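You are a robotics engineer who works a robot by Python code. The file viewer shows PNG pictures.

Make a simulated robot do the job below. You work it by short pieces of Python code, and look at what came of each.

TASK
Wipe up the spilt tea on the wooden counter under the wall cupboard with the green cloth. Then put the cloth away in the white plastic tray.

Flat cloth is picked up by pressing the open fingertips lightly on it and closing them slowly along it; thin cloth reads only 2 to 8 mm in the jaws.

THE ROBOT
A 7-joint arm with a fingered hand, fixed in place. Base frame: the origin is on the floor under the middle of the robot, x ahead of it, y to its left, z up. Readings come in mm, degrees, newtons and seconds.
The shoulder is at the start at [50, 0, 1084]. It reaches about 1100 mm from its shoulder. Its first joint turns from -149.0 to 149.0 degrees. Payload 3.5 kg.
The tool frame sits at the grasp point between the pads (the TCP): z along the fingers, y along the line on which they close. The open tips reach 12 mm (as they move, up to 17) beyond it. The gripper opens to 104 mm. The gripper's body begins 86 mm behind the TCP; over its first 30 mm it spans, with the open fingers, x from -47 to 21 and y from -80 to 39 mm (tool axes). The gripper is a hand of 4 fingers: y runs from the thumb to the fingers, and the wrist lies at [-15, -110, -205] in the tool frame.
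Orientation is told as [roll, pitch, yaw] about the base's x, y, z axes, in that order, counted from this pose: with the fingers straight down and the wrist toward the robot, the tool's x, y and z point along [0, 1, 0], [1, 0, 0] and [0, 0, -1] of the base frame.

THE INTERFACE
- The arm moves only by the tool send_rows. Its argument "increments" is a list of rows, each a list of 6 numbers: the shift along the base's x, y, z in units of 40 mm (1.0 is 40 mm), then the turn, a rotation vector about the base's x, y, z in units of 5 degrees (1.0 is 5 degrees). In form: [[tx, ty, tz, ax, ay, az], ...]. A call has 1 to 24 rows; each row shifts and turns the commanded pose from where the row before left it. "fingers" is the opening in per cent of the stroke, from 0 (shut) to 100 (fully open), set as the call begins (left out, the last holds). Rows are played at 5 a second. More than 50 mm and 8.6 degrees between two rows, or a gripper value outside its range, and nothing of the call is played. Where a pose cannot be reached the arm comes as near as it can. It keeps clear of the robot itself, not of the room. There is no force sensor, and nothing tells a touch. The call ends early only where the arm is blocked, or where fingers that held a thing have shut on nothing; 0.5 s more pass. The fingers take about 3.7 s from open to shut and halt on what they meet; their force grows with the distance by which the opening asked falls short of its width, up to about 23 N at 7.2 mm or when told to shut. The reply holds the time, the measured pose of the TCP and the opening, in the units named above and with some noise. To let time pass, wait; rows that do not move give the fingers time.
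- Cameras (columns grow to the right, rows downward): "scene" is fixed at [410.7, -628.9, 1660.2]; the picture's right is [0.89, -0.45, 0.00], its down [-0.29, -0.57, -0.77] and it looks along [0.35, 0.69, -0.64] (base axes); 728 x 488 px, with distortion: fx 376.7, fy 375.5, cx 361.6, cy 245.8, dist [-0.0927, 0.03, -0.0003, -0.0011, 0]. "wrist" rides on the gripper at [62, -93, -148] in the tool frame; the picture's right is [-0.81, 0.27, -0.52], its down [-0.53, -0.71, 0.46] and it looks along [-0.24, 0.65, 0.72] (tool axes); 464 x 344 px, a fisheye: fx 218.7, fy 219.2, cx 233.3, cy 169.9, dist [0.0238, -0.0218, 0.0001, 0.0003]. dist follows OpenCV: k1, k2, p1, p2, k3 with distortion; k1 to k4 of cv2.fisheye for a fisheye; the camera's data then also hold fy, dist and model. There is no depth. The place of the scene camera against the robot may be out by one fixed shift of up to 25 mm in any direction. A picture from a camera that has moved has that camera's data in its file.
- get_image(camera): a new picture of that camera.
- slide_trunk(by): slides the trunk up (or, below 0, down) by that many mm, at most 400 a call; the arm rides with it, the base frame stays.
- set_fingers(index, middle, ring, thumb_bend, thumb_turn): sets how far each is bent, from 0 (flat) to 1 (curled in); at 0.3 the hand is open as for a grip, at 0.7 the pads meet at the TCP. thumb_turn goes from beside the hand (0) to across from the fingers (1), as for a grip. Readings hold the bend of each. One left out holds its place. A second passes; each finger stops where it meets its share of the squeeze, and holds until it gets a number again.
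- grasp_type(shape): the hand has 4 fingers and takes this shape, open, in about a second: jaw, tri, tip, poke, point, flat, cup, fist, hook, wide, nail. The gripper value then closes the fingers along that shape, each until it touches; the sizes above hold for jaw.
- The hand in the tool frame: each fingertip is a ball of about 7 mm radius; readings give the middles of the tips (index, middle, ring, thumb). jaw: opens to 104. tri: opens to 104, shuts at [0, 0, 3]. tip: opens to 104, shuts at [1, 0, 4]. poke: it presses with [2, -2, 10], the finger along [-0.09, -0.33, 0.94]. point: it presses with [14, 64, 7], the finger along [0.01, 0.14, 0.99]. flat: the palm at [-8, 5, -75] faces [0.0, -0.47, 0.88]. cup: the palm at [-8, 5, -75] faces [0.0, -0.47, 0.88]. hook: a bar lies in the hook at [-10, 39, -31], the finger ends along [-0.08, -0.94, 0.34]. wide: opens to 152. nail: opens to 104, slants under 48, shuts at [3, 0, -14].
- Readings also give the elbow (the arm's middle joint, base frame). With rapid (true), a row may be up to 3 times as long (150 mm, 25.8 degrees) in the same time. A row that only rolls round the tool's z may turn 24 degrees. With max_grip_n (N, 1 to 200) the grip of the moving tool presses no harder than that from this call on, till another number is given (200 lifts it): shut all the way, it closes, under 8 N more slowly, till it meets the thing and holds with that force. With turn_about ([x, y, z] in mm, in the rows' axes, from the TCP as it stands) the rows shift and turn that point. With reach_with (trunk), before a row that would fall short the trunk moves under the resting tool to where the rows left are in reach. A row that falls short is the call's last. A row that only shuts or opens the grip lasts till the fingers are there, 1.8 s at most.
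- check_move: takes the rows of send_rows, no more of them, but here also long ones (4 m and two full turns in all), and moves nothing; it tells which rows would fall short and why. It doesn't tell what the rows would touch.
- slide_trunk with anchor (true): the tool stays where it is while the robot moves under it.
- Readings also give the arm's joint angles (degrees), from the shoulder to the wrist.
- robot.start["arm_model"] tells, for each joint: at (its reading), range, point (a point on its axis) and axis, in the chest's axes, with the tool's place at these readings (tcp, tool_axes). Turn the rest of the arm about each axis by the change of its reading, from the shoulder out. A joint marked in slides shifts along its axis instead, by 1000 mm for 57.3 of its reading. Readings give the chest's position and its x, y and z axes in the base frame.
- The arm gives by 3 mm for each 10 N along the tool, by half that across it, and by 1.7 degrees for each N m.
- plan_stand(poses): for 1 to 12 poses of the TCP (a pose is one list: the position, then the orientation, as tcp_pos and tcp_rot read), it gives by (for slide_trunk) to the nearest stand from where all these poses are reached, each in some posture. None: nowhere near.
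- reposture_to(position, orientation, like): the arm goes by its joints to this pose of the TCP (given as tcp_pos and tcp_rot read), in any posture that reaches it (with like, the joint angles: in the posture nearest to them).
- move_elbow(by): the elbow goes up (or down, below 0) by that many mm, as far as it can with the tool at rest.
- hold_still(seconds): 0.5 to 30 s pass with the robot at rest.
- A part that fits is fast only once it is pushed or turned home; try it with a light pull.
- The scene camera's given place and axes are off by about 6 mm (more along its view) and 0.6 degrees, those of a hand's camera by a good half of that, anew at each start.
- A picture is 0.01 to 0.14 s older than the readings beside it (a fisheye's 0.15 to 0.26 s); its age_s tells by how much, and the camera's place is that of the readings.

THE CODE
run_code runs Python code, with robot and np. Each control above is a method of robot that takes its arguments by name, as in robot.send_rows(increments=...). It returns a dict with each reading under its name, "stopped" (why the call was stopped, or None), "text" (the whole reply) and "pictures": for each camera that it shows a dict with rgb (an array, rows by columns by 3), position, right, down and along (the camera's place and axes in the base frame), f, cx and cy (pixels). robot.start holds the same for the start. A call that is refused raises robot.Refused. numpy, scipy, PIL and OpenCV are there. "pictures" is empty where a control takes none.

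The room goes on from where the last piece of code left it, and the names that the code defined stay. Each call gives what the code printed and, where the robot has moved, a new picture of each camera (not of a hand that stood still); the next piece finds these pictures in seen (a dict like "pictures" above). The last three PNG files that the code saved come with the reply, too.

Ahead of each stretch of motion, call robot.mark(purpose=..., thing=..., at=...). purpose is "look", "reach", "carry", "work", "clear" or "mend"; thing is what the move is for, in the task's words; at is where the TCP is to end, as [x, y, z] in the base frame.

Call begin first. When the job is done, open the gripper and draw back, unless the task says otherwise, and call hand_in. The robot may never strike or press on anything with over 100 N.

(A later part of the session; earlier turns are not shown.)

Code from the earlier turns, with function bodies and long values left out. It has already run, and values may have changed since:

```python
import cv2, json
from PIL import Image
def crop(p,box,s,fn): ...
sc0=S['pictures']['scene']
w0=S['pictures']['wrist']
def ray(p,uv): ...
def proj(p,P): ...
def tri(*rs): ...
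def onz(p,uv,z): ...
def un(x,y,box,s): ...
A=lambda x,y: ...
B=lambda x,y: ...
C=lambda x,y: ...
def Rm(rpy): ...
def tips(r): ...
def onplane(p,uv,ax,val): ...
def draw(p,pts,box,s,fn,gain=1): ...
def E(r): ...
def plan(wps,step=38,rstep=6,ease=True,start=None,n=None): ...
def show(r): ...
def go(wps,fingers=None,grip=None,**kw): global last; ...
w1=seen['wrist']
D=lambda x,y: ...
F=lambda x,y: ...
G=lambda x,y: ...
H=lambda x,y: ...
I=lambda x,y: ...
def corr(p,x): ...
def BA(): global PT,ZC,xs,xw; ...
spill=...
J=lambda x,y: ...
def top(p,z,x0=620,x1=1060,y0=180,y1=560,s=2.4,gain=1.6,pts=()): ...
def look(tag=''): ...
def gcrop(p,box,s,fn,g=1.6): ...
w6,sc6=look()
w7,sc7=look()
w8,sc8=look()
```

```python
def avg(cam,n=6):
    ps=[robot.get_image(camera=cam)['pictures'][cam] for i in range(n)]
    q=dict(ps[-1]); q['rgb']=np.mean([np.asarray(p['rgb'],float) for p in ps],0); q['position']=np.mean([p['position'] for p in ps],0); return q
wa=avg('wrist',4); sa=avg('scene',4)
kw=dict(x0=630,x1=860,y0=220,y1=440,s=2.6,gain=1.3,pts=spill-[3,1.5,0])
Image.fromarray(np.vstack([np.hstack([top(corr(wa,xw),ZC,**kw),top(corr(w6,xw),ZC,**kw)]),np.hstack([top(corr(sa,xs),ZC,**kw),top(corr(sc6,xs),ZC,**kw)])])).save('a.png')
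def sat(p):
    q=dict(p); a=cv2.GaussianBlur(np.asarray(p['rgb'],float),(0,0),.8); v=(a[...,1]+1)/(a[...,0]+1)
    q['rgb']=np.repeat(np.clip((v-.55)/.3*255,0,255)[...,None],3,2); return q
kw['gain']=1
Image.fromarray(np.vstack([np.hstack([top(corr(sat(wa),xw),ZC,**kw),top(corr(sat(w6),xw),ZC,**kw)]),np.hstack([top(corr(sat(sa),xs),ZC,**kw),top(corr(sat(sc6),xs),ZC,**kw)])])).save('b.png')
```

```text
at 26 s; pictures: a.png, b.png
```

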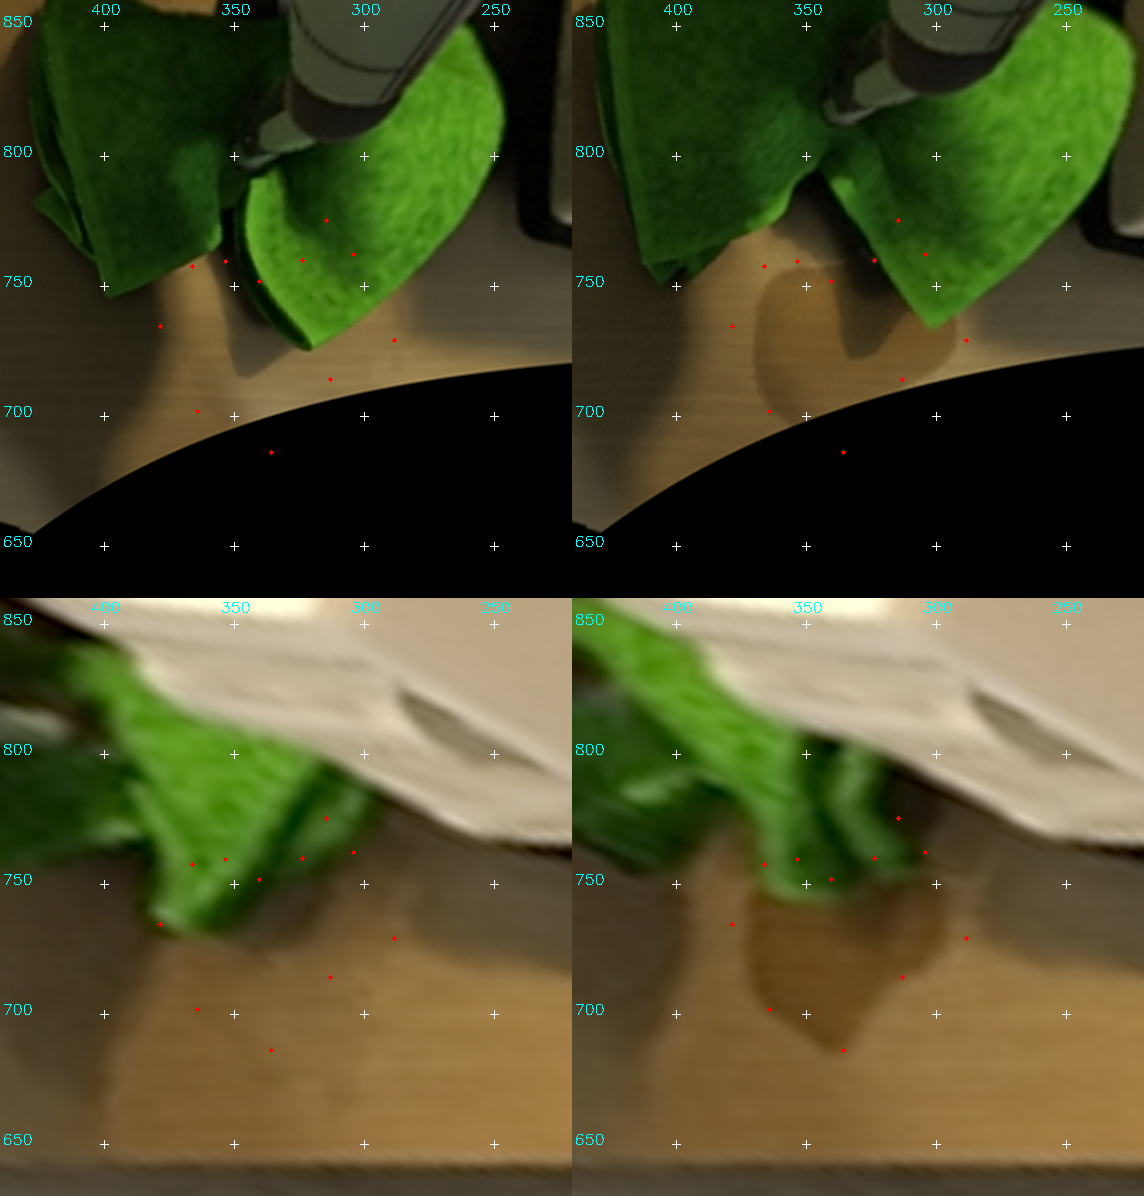

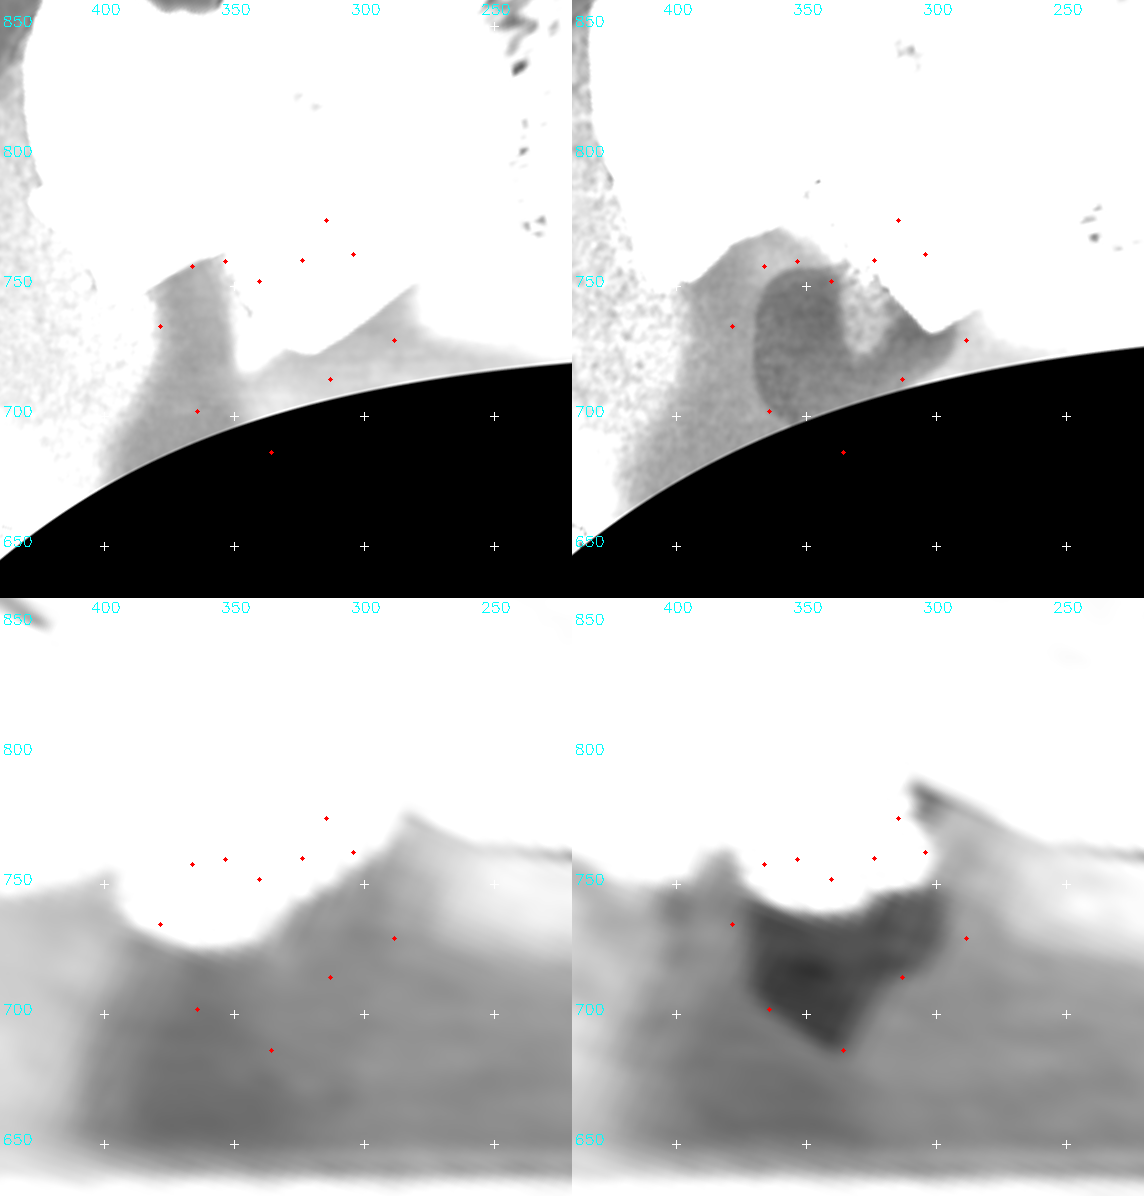

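```python
robot.mark(purpose='work',thing='spilt tea',at=[678,320,920])
r9=go([([785,336,920],None),([740,319,920],None),([705,316,920],None),([678,320,920],None)],step=9)
w9=avg('wrist',3); sc9=avg('scene',4)
gcrop(w9,(60,60,380,344),3,'a.png'); crop(sc9,(270,160,390,260),8,'c.png')
```

```text
rows 19 cmd [678. 320. 920.]
{'stopped': None, 'clock': 30.5, 'tcp_pos': [679.1, 319.0, 923.7], 'tcp_rot': [0.0, -0.1, 0.0], 'opening': 0.0, 'bend': [0.7, 0.71, 0.71, 0.59, 1.0], 'fingertips': [[7.4, 2.0, 4.2], [-8.9, 1.8, 4.6], [-28.0, 1.3, 1.1], [-0.6, -23.8, 3.3]], 'joint angles': [-30.3, 94.3, 6.8, 4.9, -20.0, -62.6, 34.5], 'chest position': [-0.4, 0.2, 1083.2]}
at 31 s; pictures: scene, wrist, a.png, c.png
```

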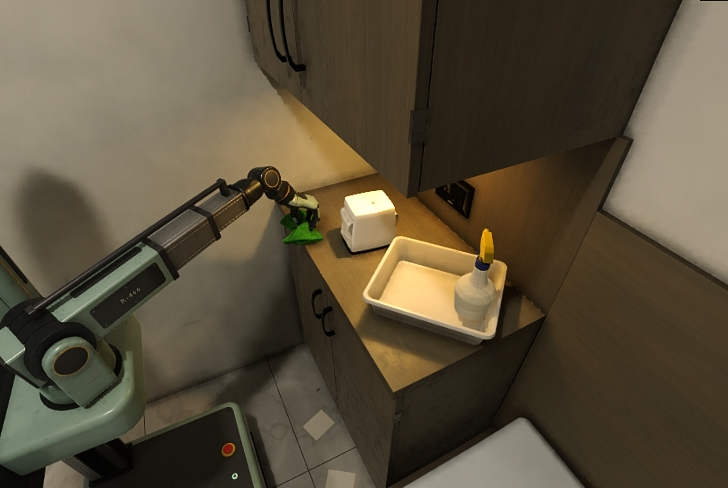

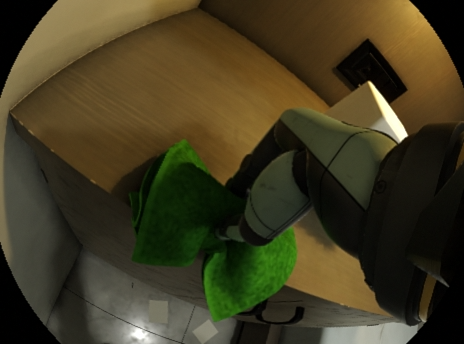

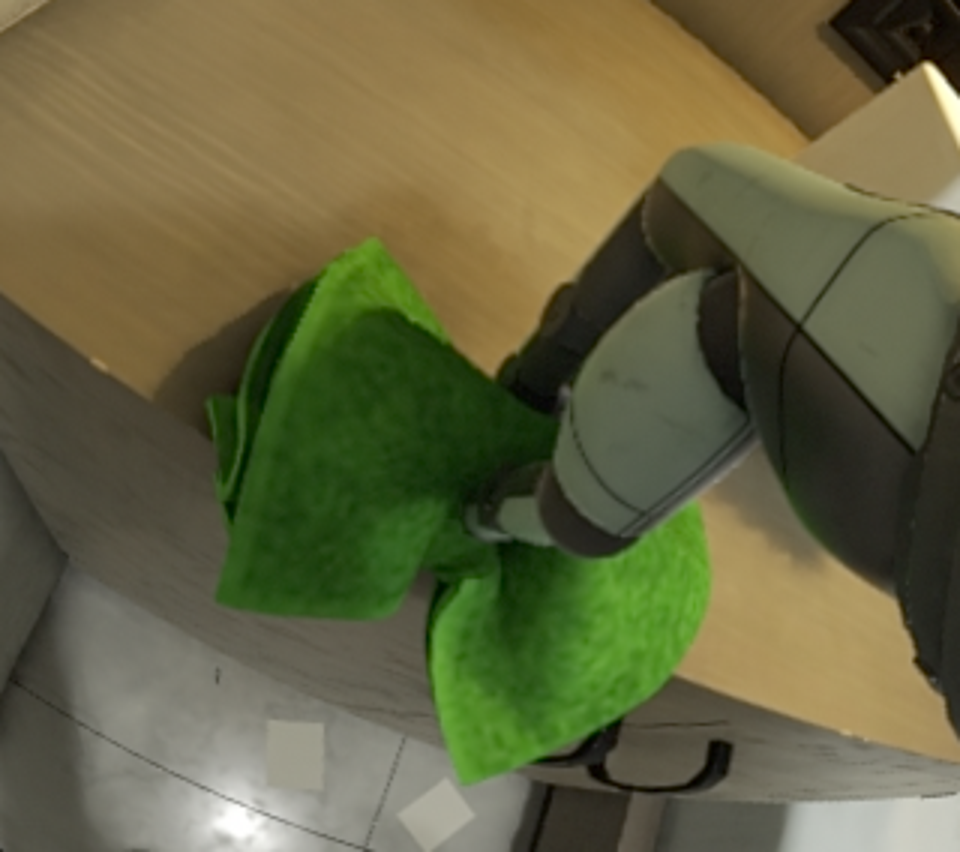

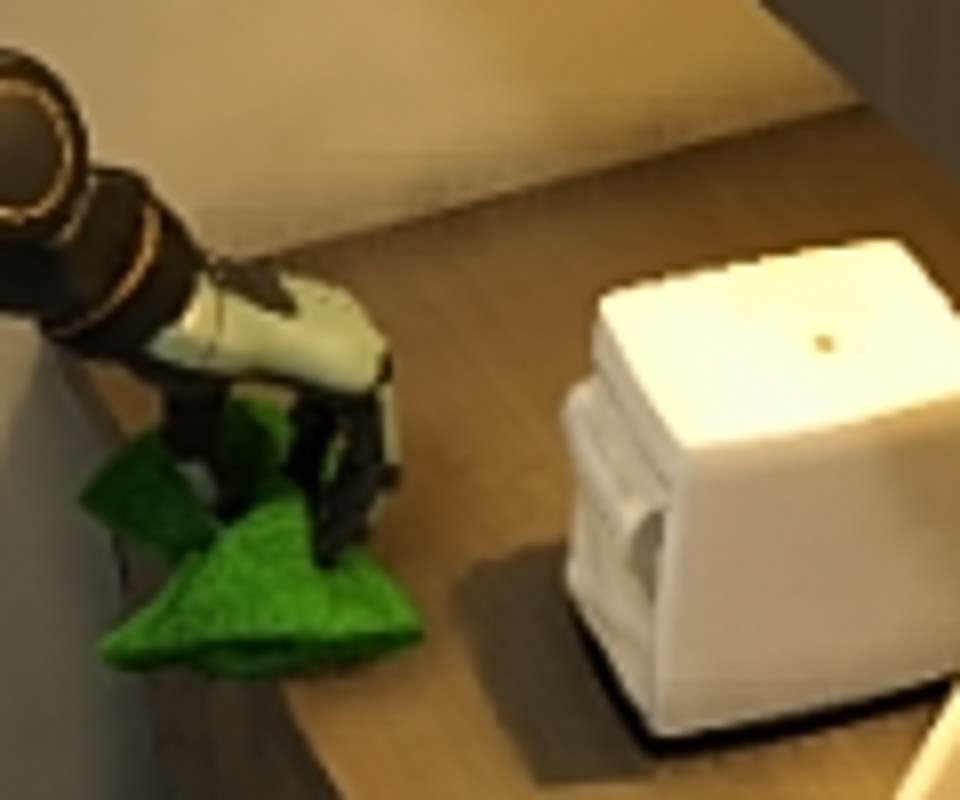

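```python
kw=dict(x0=630,x1=900,y0=240,y1=470,s=2.2,gain=1,pts=spill-[3,1.5,0])
def enh(p,lo=50,hi=170):
    q=dict(p); q['rgb']=np.clip((np.asarray(p['rgb'],float)-np.array([lo,lo*.75,lo*.3]))/(hi-lo)*255,0,255); return q
Image.fromarray(np.vstack([np.hstack([top(corr(enh(p),xw),ZC,**kw) for p in (w9,w7,w1)]),np.hstack([top(corr(enh(p),xs),ZC,**kw) for p in (sc9,sc7,sc0)])])).save('a.png')
def ratio(a,b,k=4):
    A_=cv2.GaussianBlur(np.asarray(a['rgb'],float),(0,0),.7)+3; B_=cv2.GaussianBlur(np.asarray(b['rgb'],float),(0,0),.7)+3
    r=A_/B_; r/=np.median(r[250:275,320:345].reshape(-1,3),0)
    q=dict(a); q['rgb']=np.clip(128+k*128*(r-1),0,255); return q
Image.fromarray(np.hstack([top(corr(ratio(p,sc0),xs),ZC,**kw) for p in (sc9,sa,sc7)])).save('b.png')
```

```text
at 31 s; pictures: a.png, b.png
```

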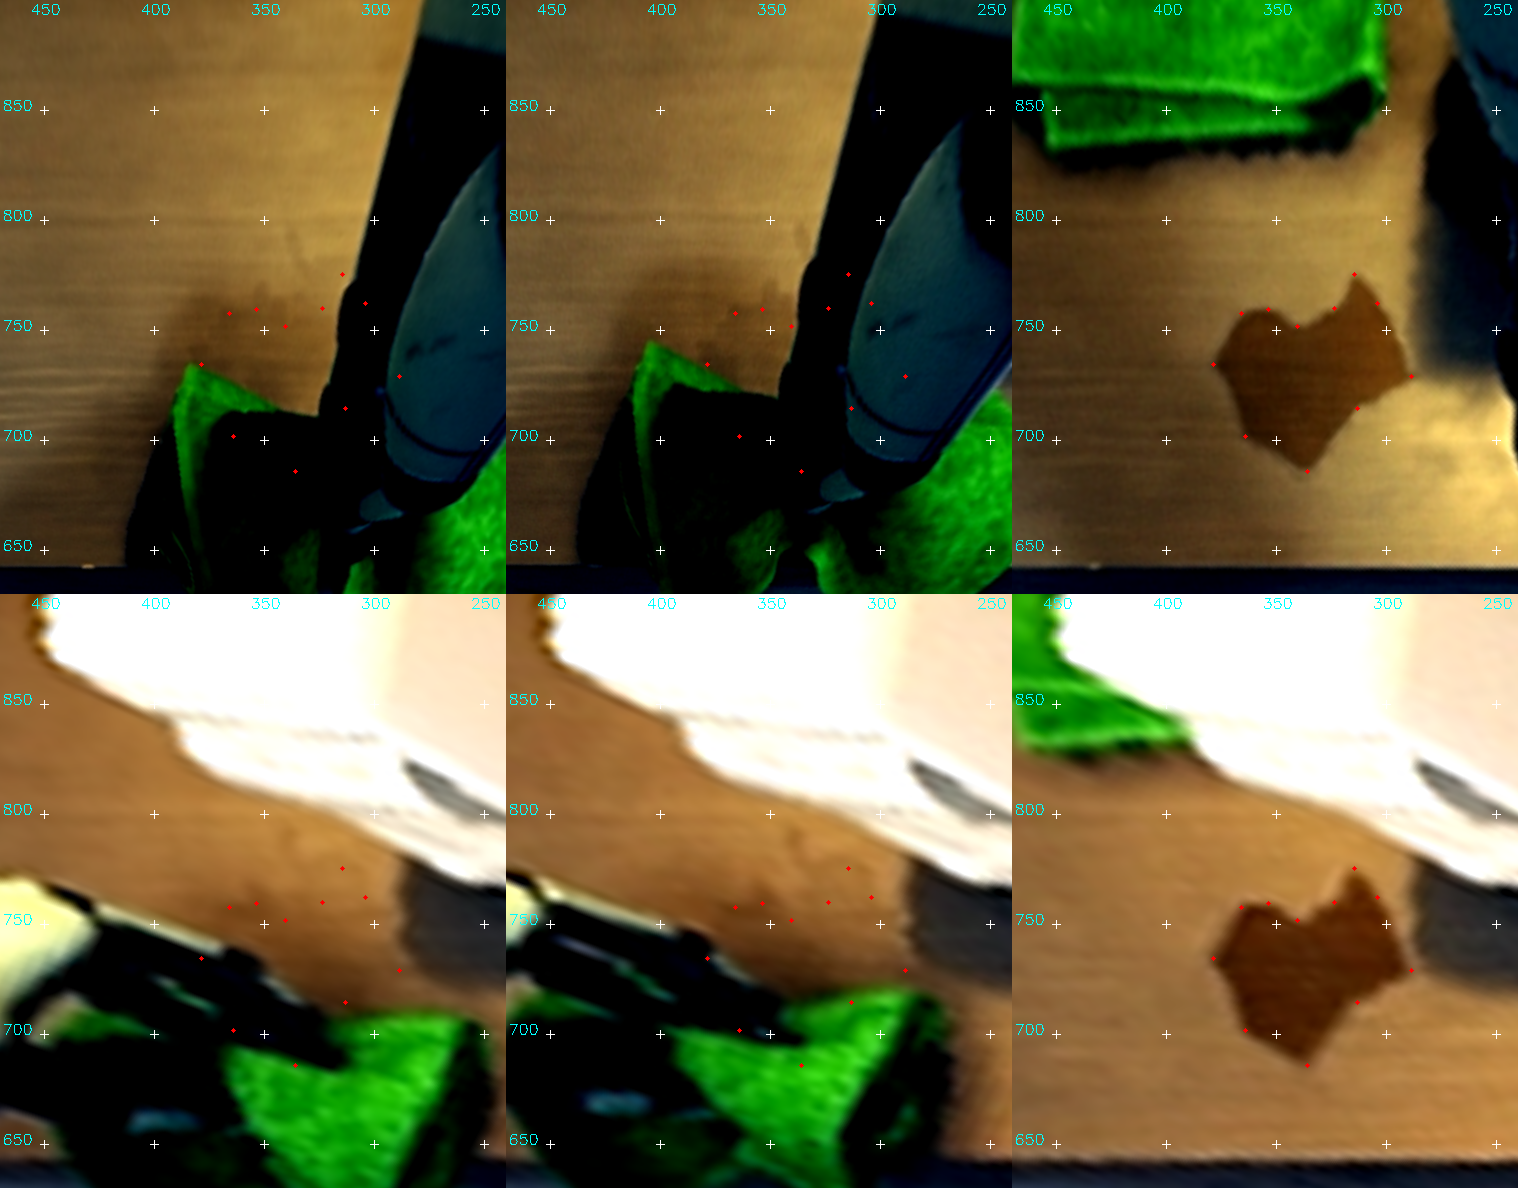

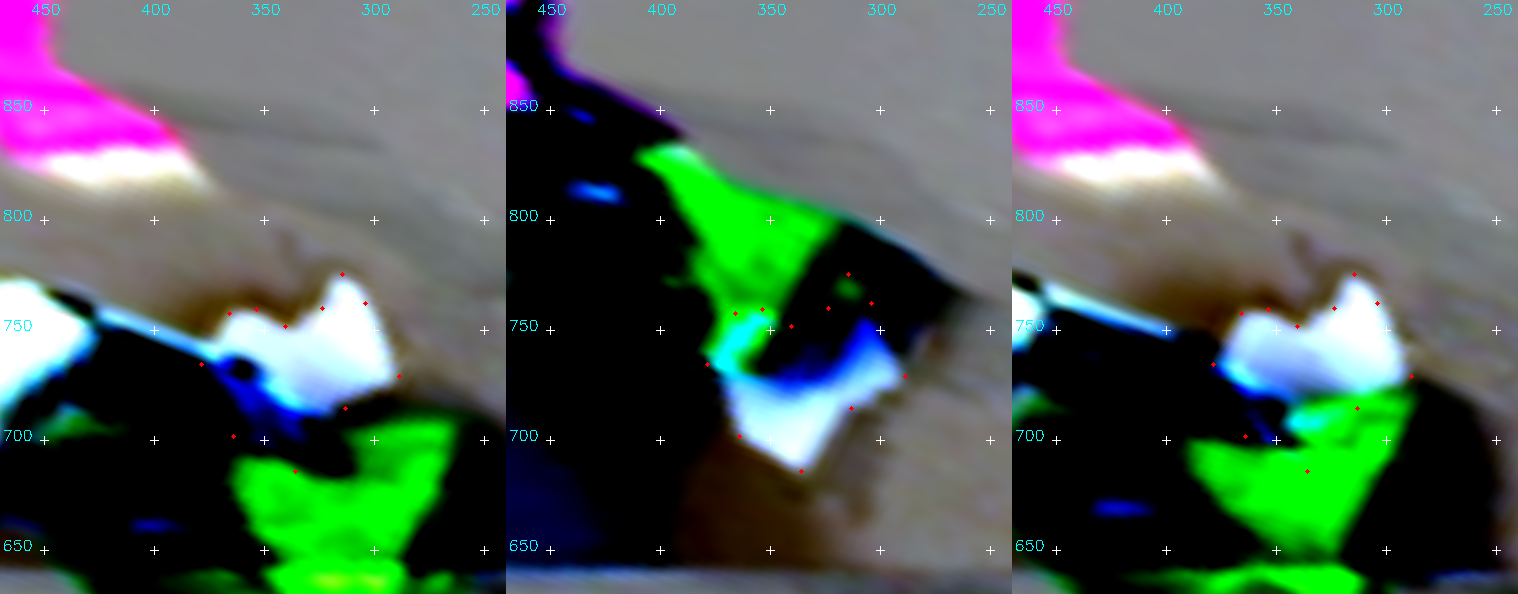

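```python
robot.mark(purpose='work',thing='spilt tea',at=[682,338,920])
r10=go([([688,358,920],None),([732,384,920],None),([778,365,920],None),([810,346,920],None),([780,336,920],None),([735,340,920],None),([682,338,920],None)],step=14,n=24)
w10=avg('wrist',3); sc10=avg('scene',4)
Image.fromarray(np.vstack([np.hstack([top(corr(enh(p),xw),ZC,**kw) for p in (w10,w9,w7)]),np.hstack([top(corr(enh(p),xs),ZC,**kw) for p in (sc10,sc9,sc7)])])).save('a.png')
```

```text
rows 24 cmd [682. 338. 920.]
{'stopped': None, 'clock': 35.9, 'tcp_pos': [683.2, 336.6, 924.4], 'tcp_rot': [0.0, -0.1, 0.0], 'opening': 0.0, 'bend': [0.7, 0.71, 0.71, 0.59, 1.0], 'fingertips': [[7.4, 2.0, 4.2], [-8.9, 1.8, 4.6], [-28.0, 1.3, 1.1], [-0.5, -23.5, 3.5]], 'joint angles': [-31.5, 94.2, 7.0, 5.3, -20.6, -63.0, 35.8], 'chest position': [-0.3, 0.4, 1083.2]}
at 36 s; pictures: scene, wrist, a.png
```

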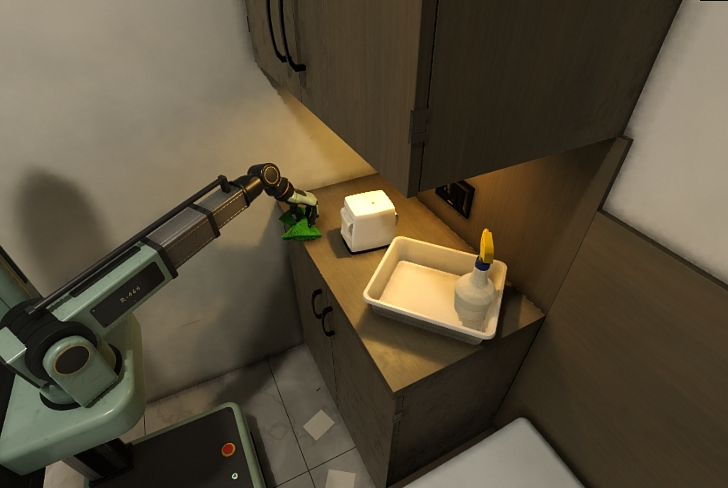

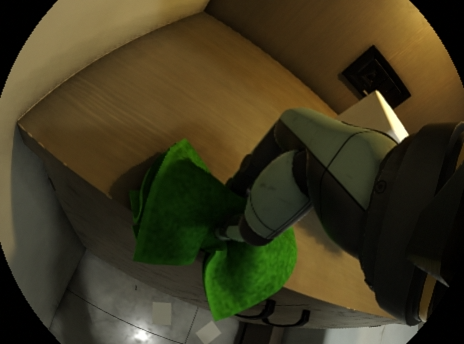

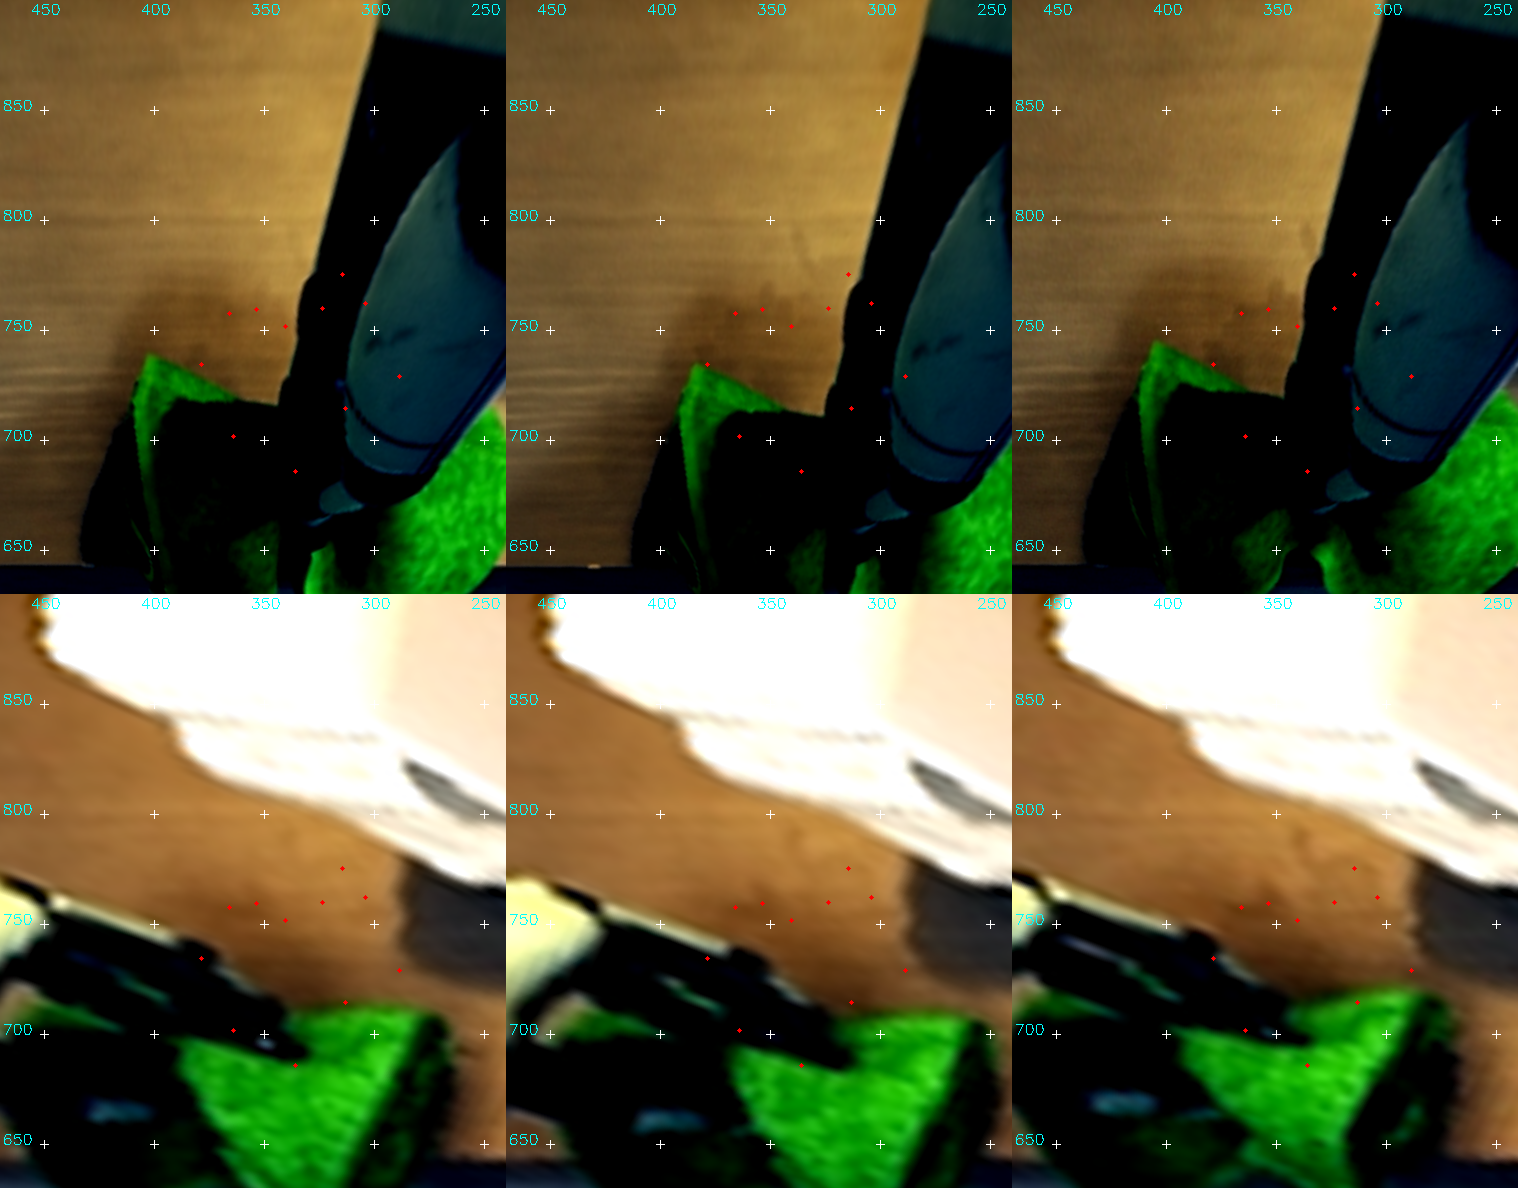

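```python
k2=dict(x0=620,x1=1110,y0=-360,y1=200,s=1.25,gain=1)
Image.fromarray(np.vstack([np.hstack([top(corr(sc10,xs),z,**k2) for z in (966,904)]),np.hstack([top(corr(w0,xw),z,**k2) for z in (966,904)])])).save('a.png')
crop(sc10,(350,215,530,355),6,'b.png')
```

```text
at 36 s; pictures: a.png, b.png
```

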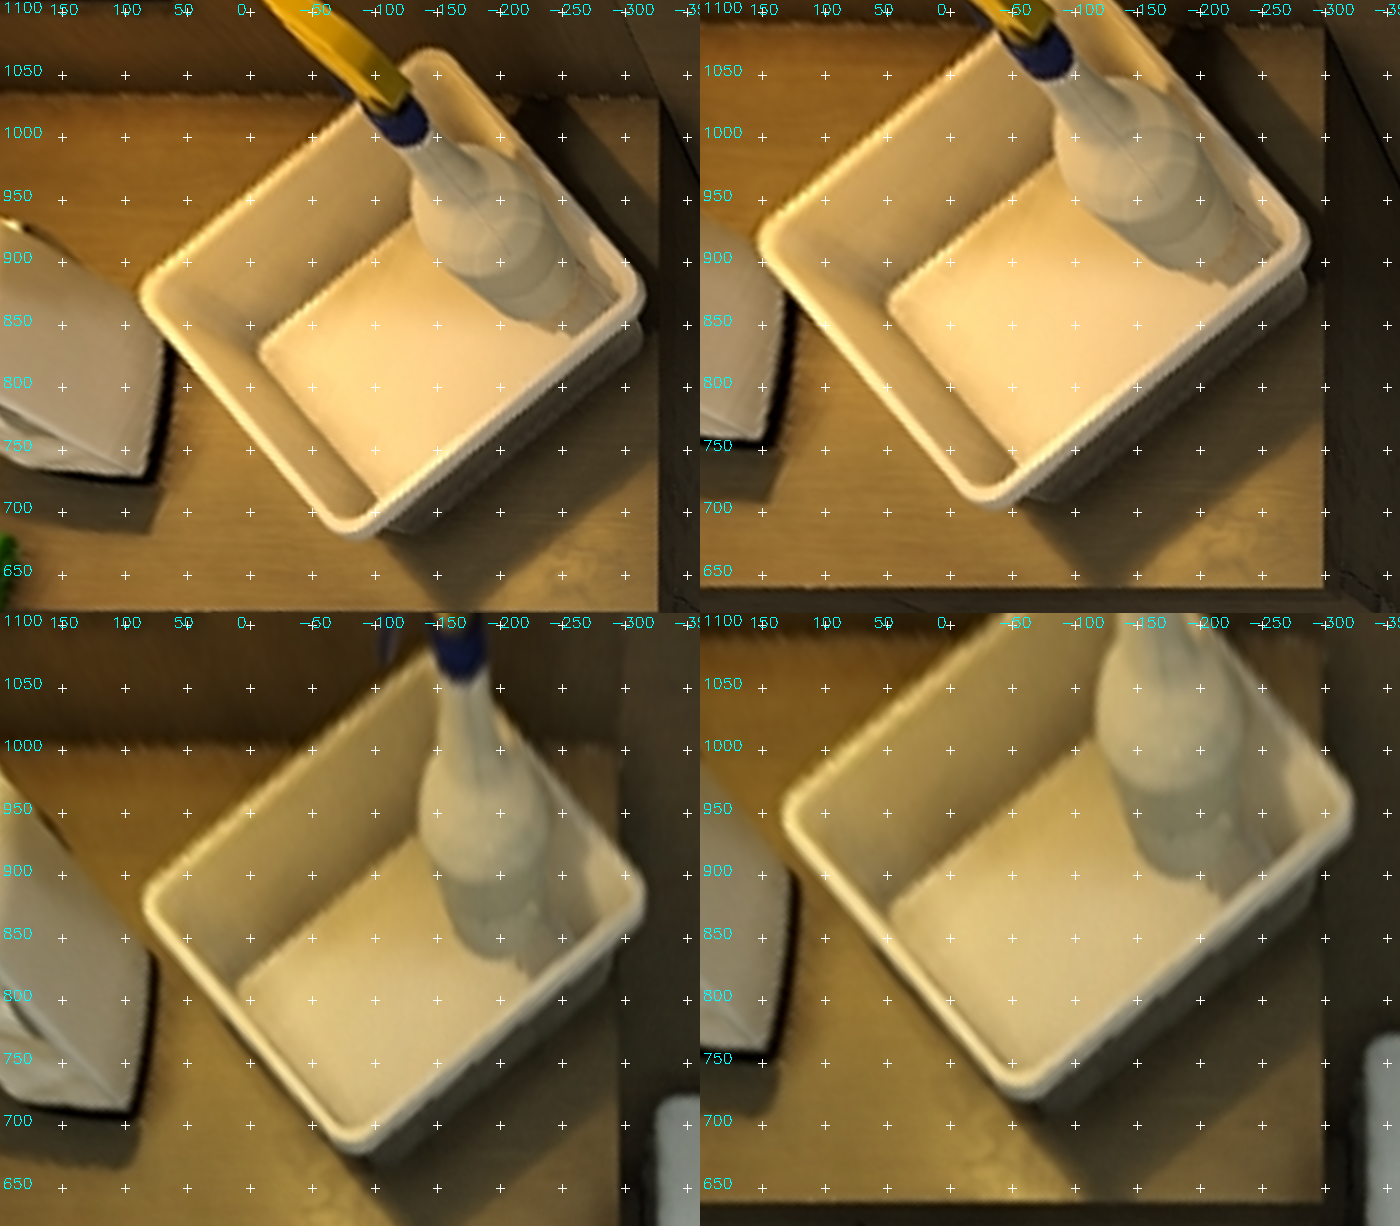

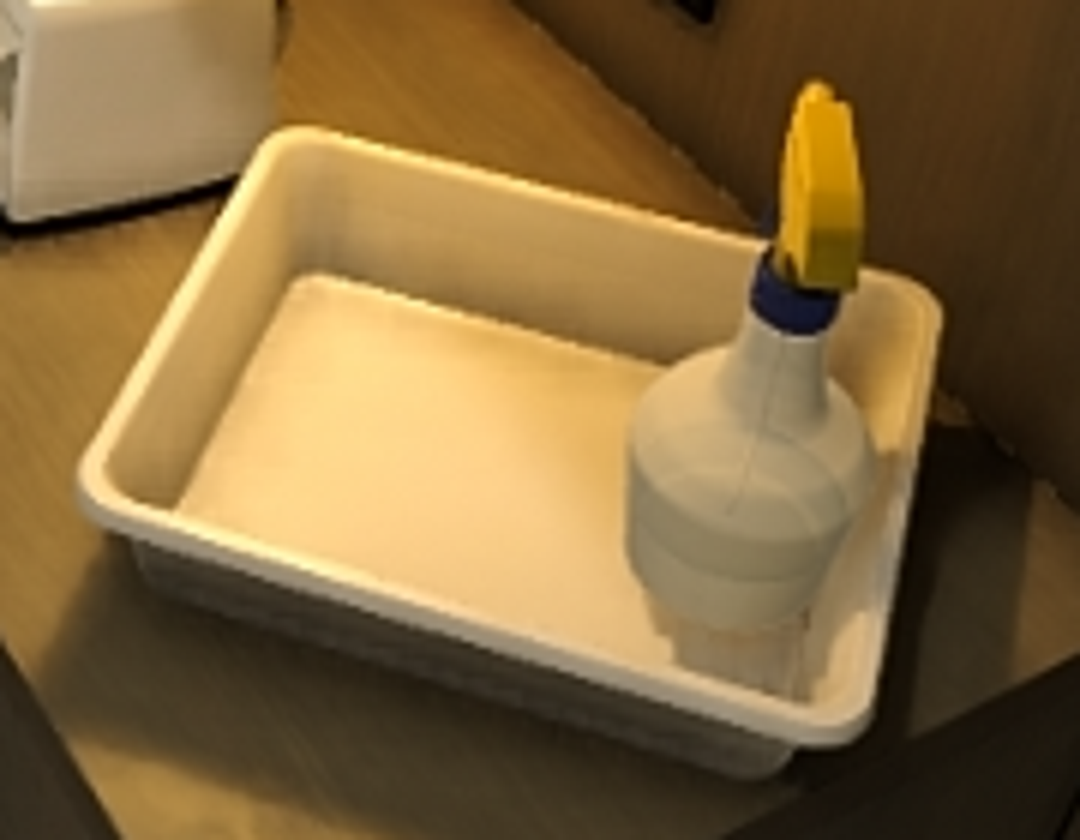

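```python
robot.mark(purpose='carry',thing='green cloth',at=[672,150,1045])
r11=go([([678,332,965],None),([672,270,1020],[0,0,-4]),([672,150,1045],[0,0,-12])],step=30)
w11=avg('wrist',4); sc11=avg('scene',4)
Image.fromarray(np.vstack([np.hstack([top(corr(enh(p,30,170),xw),ZC,**kw) for p in (w11,w1)]),np.hstack([top(corr(enh(p,30,170),xs),ZC,**kw) for p in (sc11,sc0)])])).save('a.png')
gcrop(w11,(20,40,320,344),3,'b.png',1.3)
```

```text
rows 11 cmd [ 672.  150. 1045.]
{'stopped': None, 'clock': 38.6, 'tcp_pos': [673.6, 148.0, 1045.9], 'tcp_rot': [0.1, -0.2, -11.7], 'opening': 0.0, 'bend': [0.7, 0.71, 0.71, 0.59, 1.0], 'fingertips': [[7.4, 2.0, 4.2], [-8.9, 1.8, 4.6], [-28.0, 1.3, 1.1], [-3.5, -23.8, 3.1]], 'joint angles': [-16.8, 107.4, 5.4, 3.8, -17.3, -74.4, 28.3], 'chest position': [-0.1, 0.3, 1083.2]}
at 39 s; pictures: scene, wrist, a.png, b.png
```

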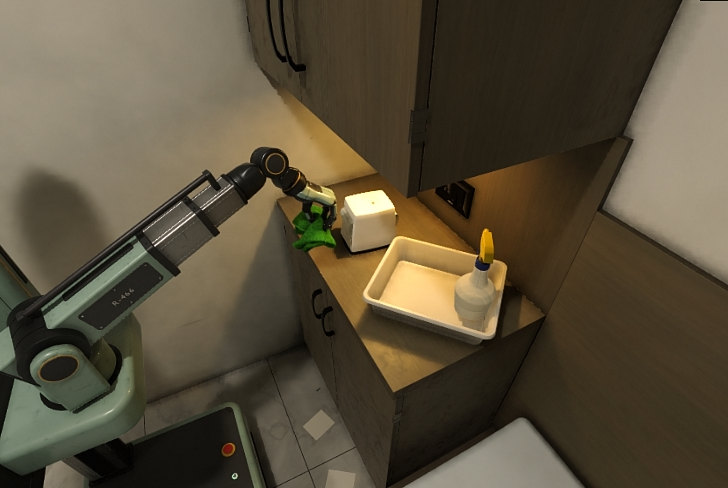

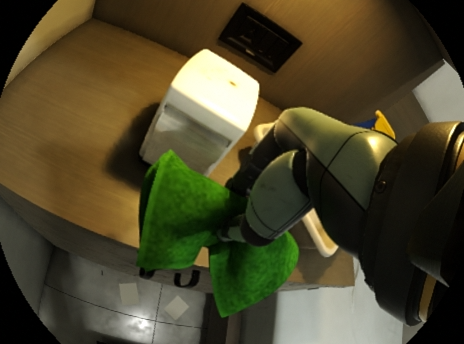

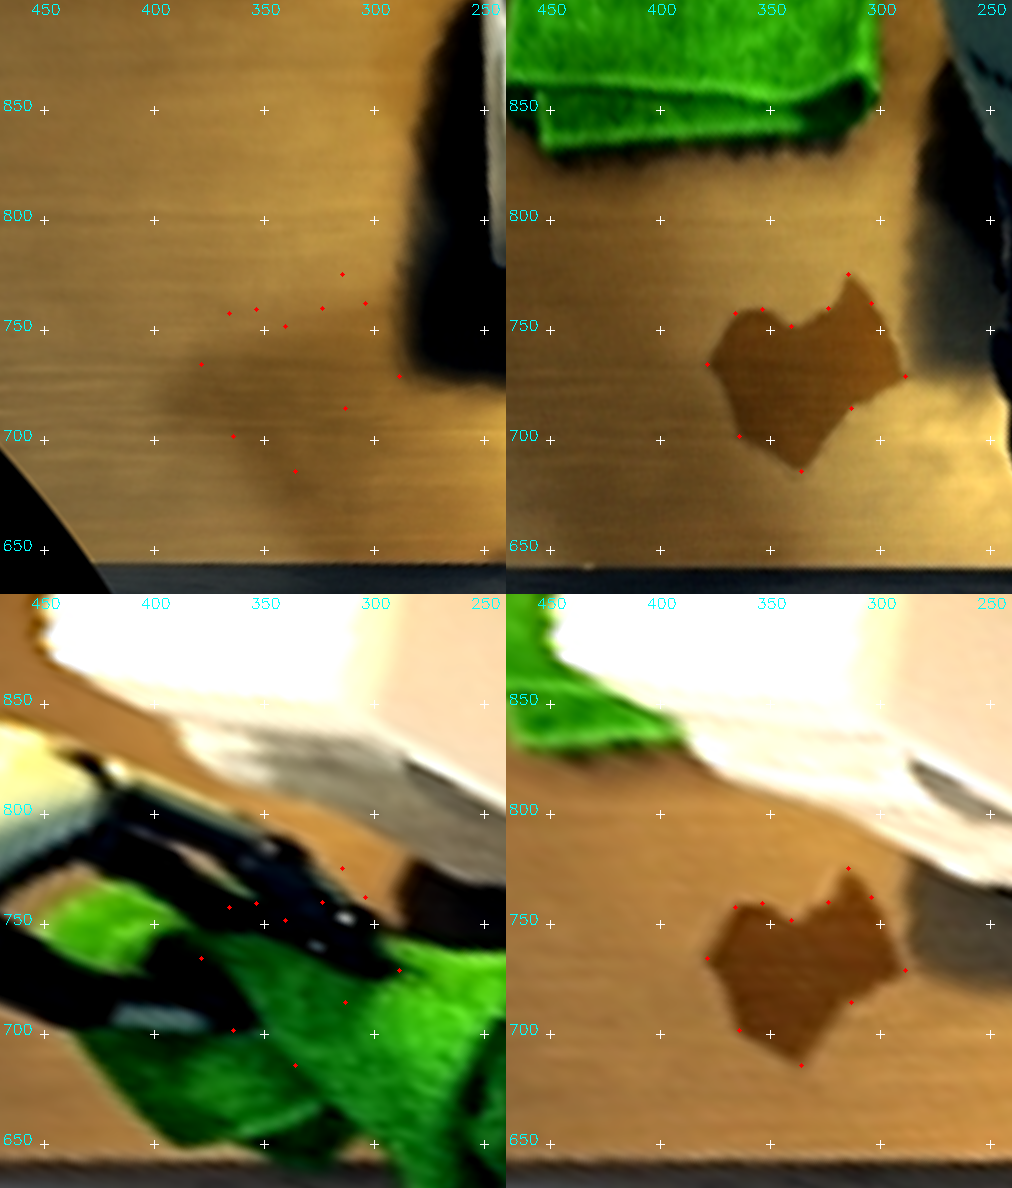

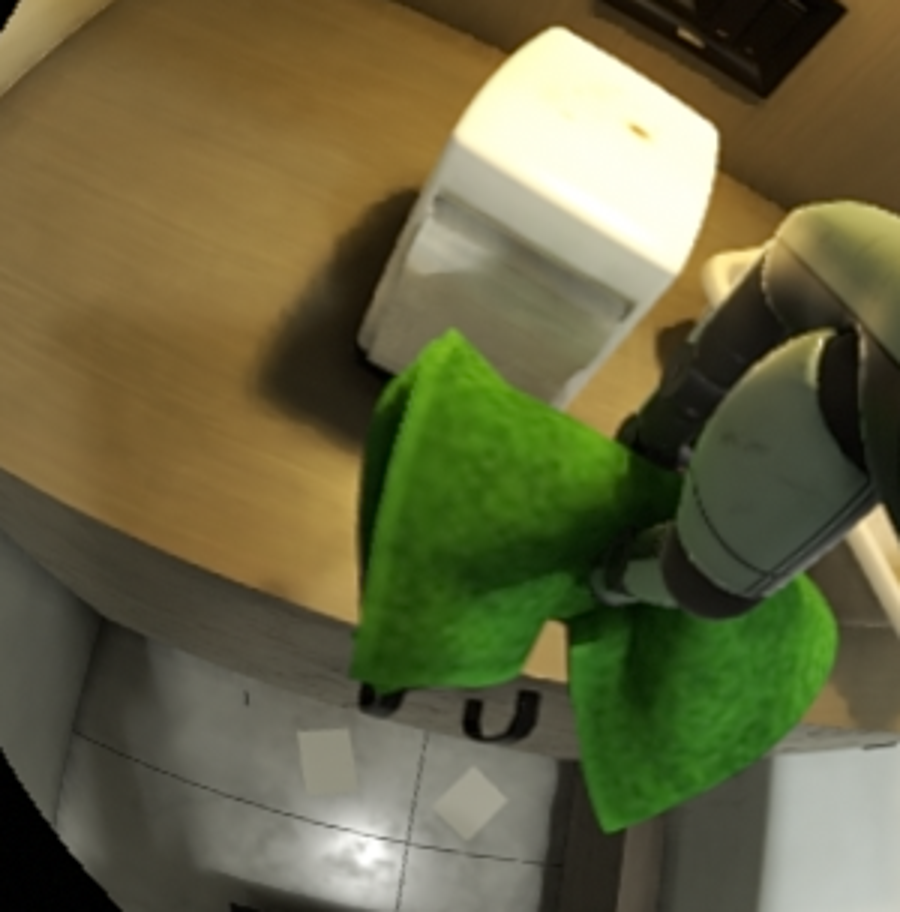

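```python
robot.mark(purpose='carry',thing='green cloth',at=[847,-81,1025])
wp=[([700,40,1048],[0,0,-24]),([780,-45,1045],[0,0,-38]),([847,-81,1025],[0,0,-46])]
t=robot.check_move(increments=plan(wp,step=32)[0])['text']; print(t)
if t.startswith('every'):
    r12=go(wp,step=32)
    w12=avg('wrist',2); sc12=avg('scene',5)
    Image.fromarray(np.hstack([top(corr(enh(p,30,170),xs),ZC,**kw) for p in (sc12,sc0)]+[top(corr(ratio(sc12,sc0),xs),ZC,**kw)])).save('a.png')
    crop(sc12,(270,150,530,355),4,'b.png')
```

```text
every row is in reach
fingertips at the last pose, as now bent (base frame): [[852.0, -78.0, 1022.0], [841.0, -90.0, 1021.0], [827.0, -102.0, 1025.0], [828.0, -67.0, 1023.0]]
rows 12 cmd [ 847.  -81. 1025.]
{'stopped': None, 'clock': 42.2, 'tcp_pos': [844.9, -79.2, 1024.5], 'tcp_rot': [0.0, 0.2, -46.1], 'opening': 0.0, 'bend': [0.71, 0.71, 0.71, 0.59, 1.0], 'fingertips': [[6.6, -1.4, 2.5], [-9.8, 3.0, 5.1], [-27.0, 1.5, 0.9], [-9.0, -23.5, 2.3]], 'joint angles': [0.9, 101.7, 10.0, 8.5, -26.0, -75.3, 45.8], 'chest position': [-1.1, 0.6, 1082.8]}
at 43 s; pictures: scene, wrist, a.png, b.png
```

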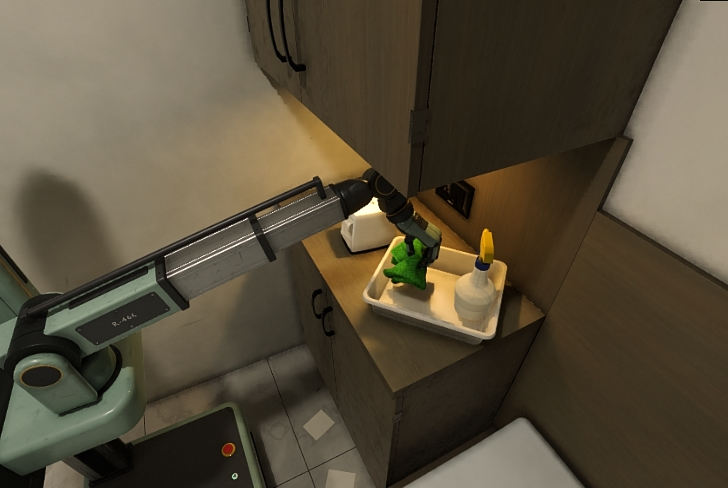

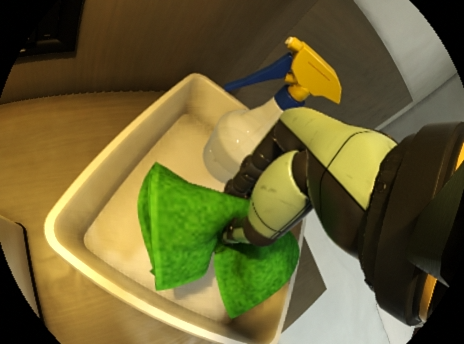

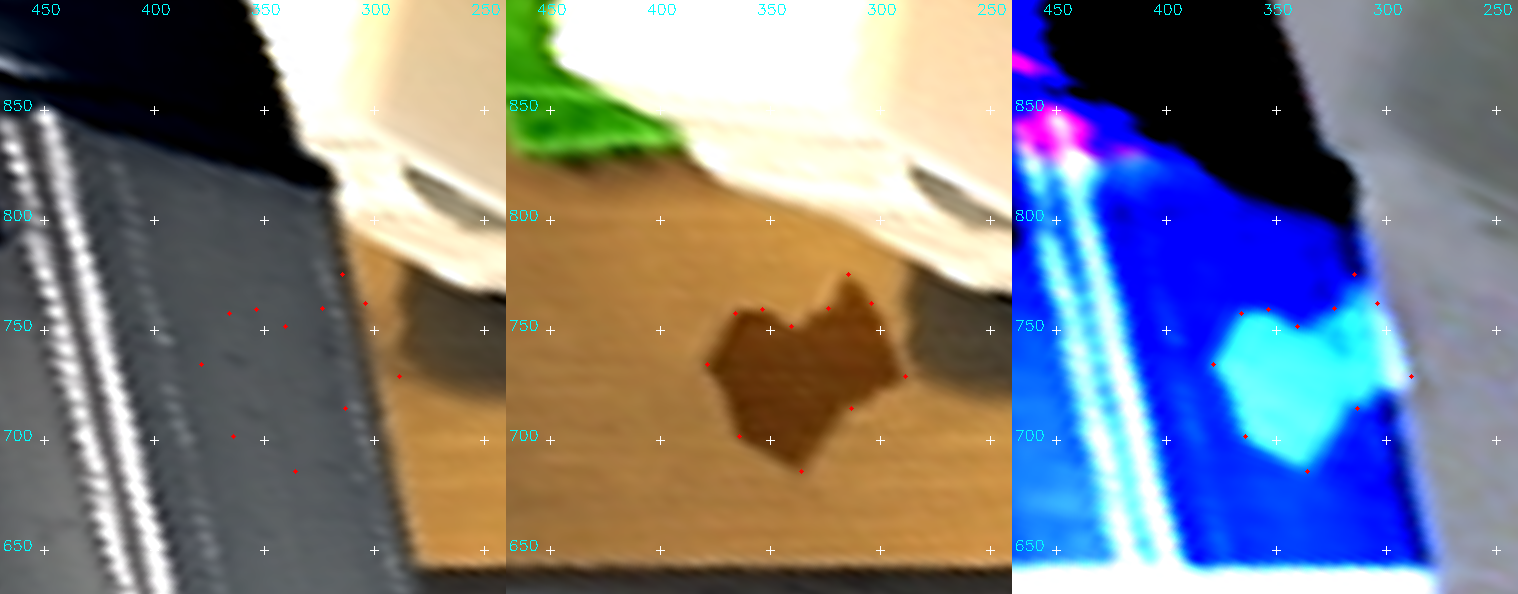

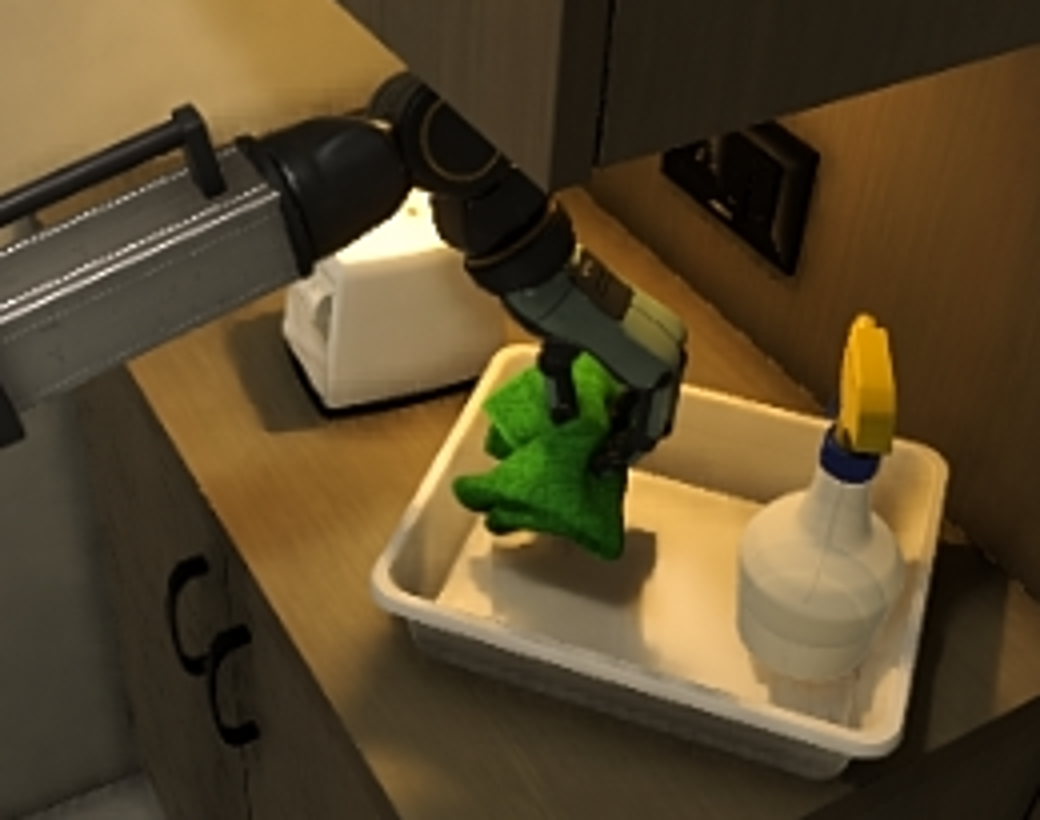

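```python
robot.mark(purpose='carry',thing='green cloth',at=[850,-84,936])
r13=go([([850,-84,936],None)],step=18)
w13=avg('wrist',1); sc13=avg('scene',4)
Image.fromarray(np.hstack([top(corr(enh(p,30,170),xs),ZC,**kw) for p in (sc13,sc0)])).save('a.png')
crop(sc13,(270,150,530,355),4,'b.png')
```

```text
rows 7 cmd [850. -84. 936.]
{'stopped': None, 'clock': 44.7, 'tcp_pos': [848.3, -84.7, 936.2], 'tcp_rot': [0.0, 0.2, -46.1], 'opening': 0.0, 'bend': [0.71, 0.71, 0.71, 0.59, 1.0], 'fingertips': [[6.6, -1.4, 2.5], [-9.8, 3.0, 5.1], [-27.0, 1.5, 0.9], [-9.0, -23.5, 2.3]], 'joint angles': [1.3, 94.7, 9.7, 8.3, -26.8, -68.9, 48.6], 'chest position': [-1.2, 0.6, 1082.8]}
at 45 s; pictures: scene, wrist, a.png, b.png
```

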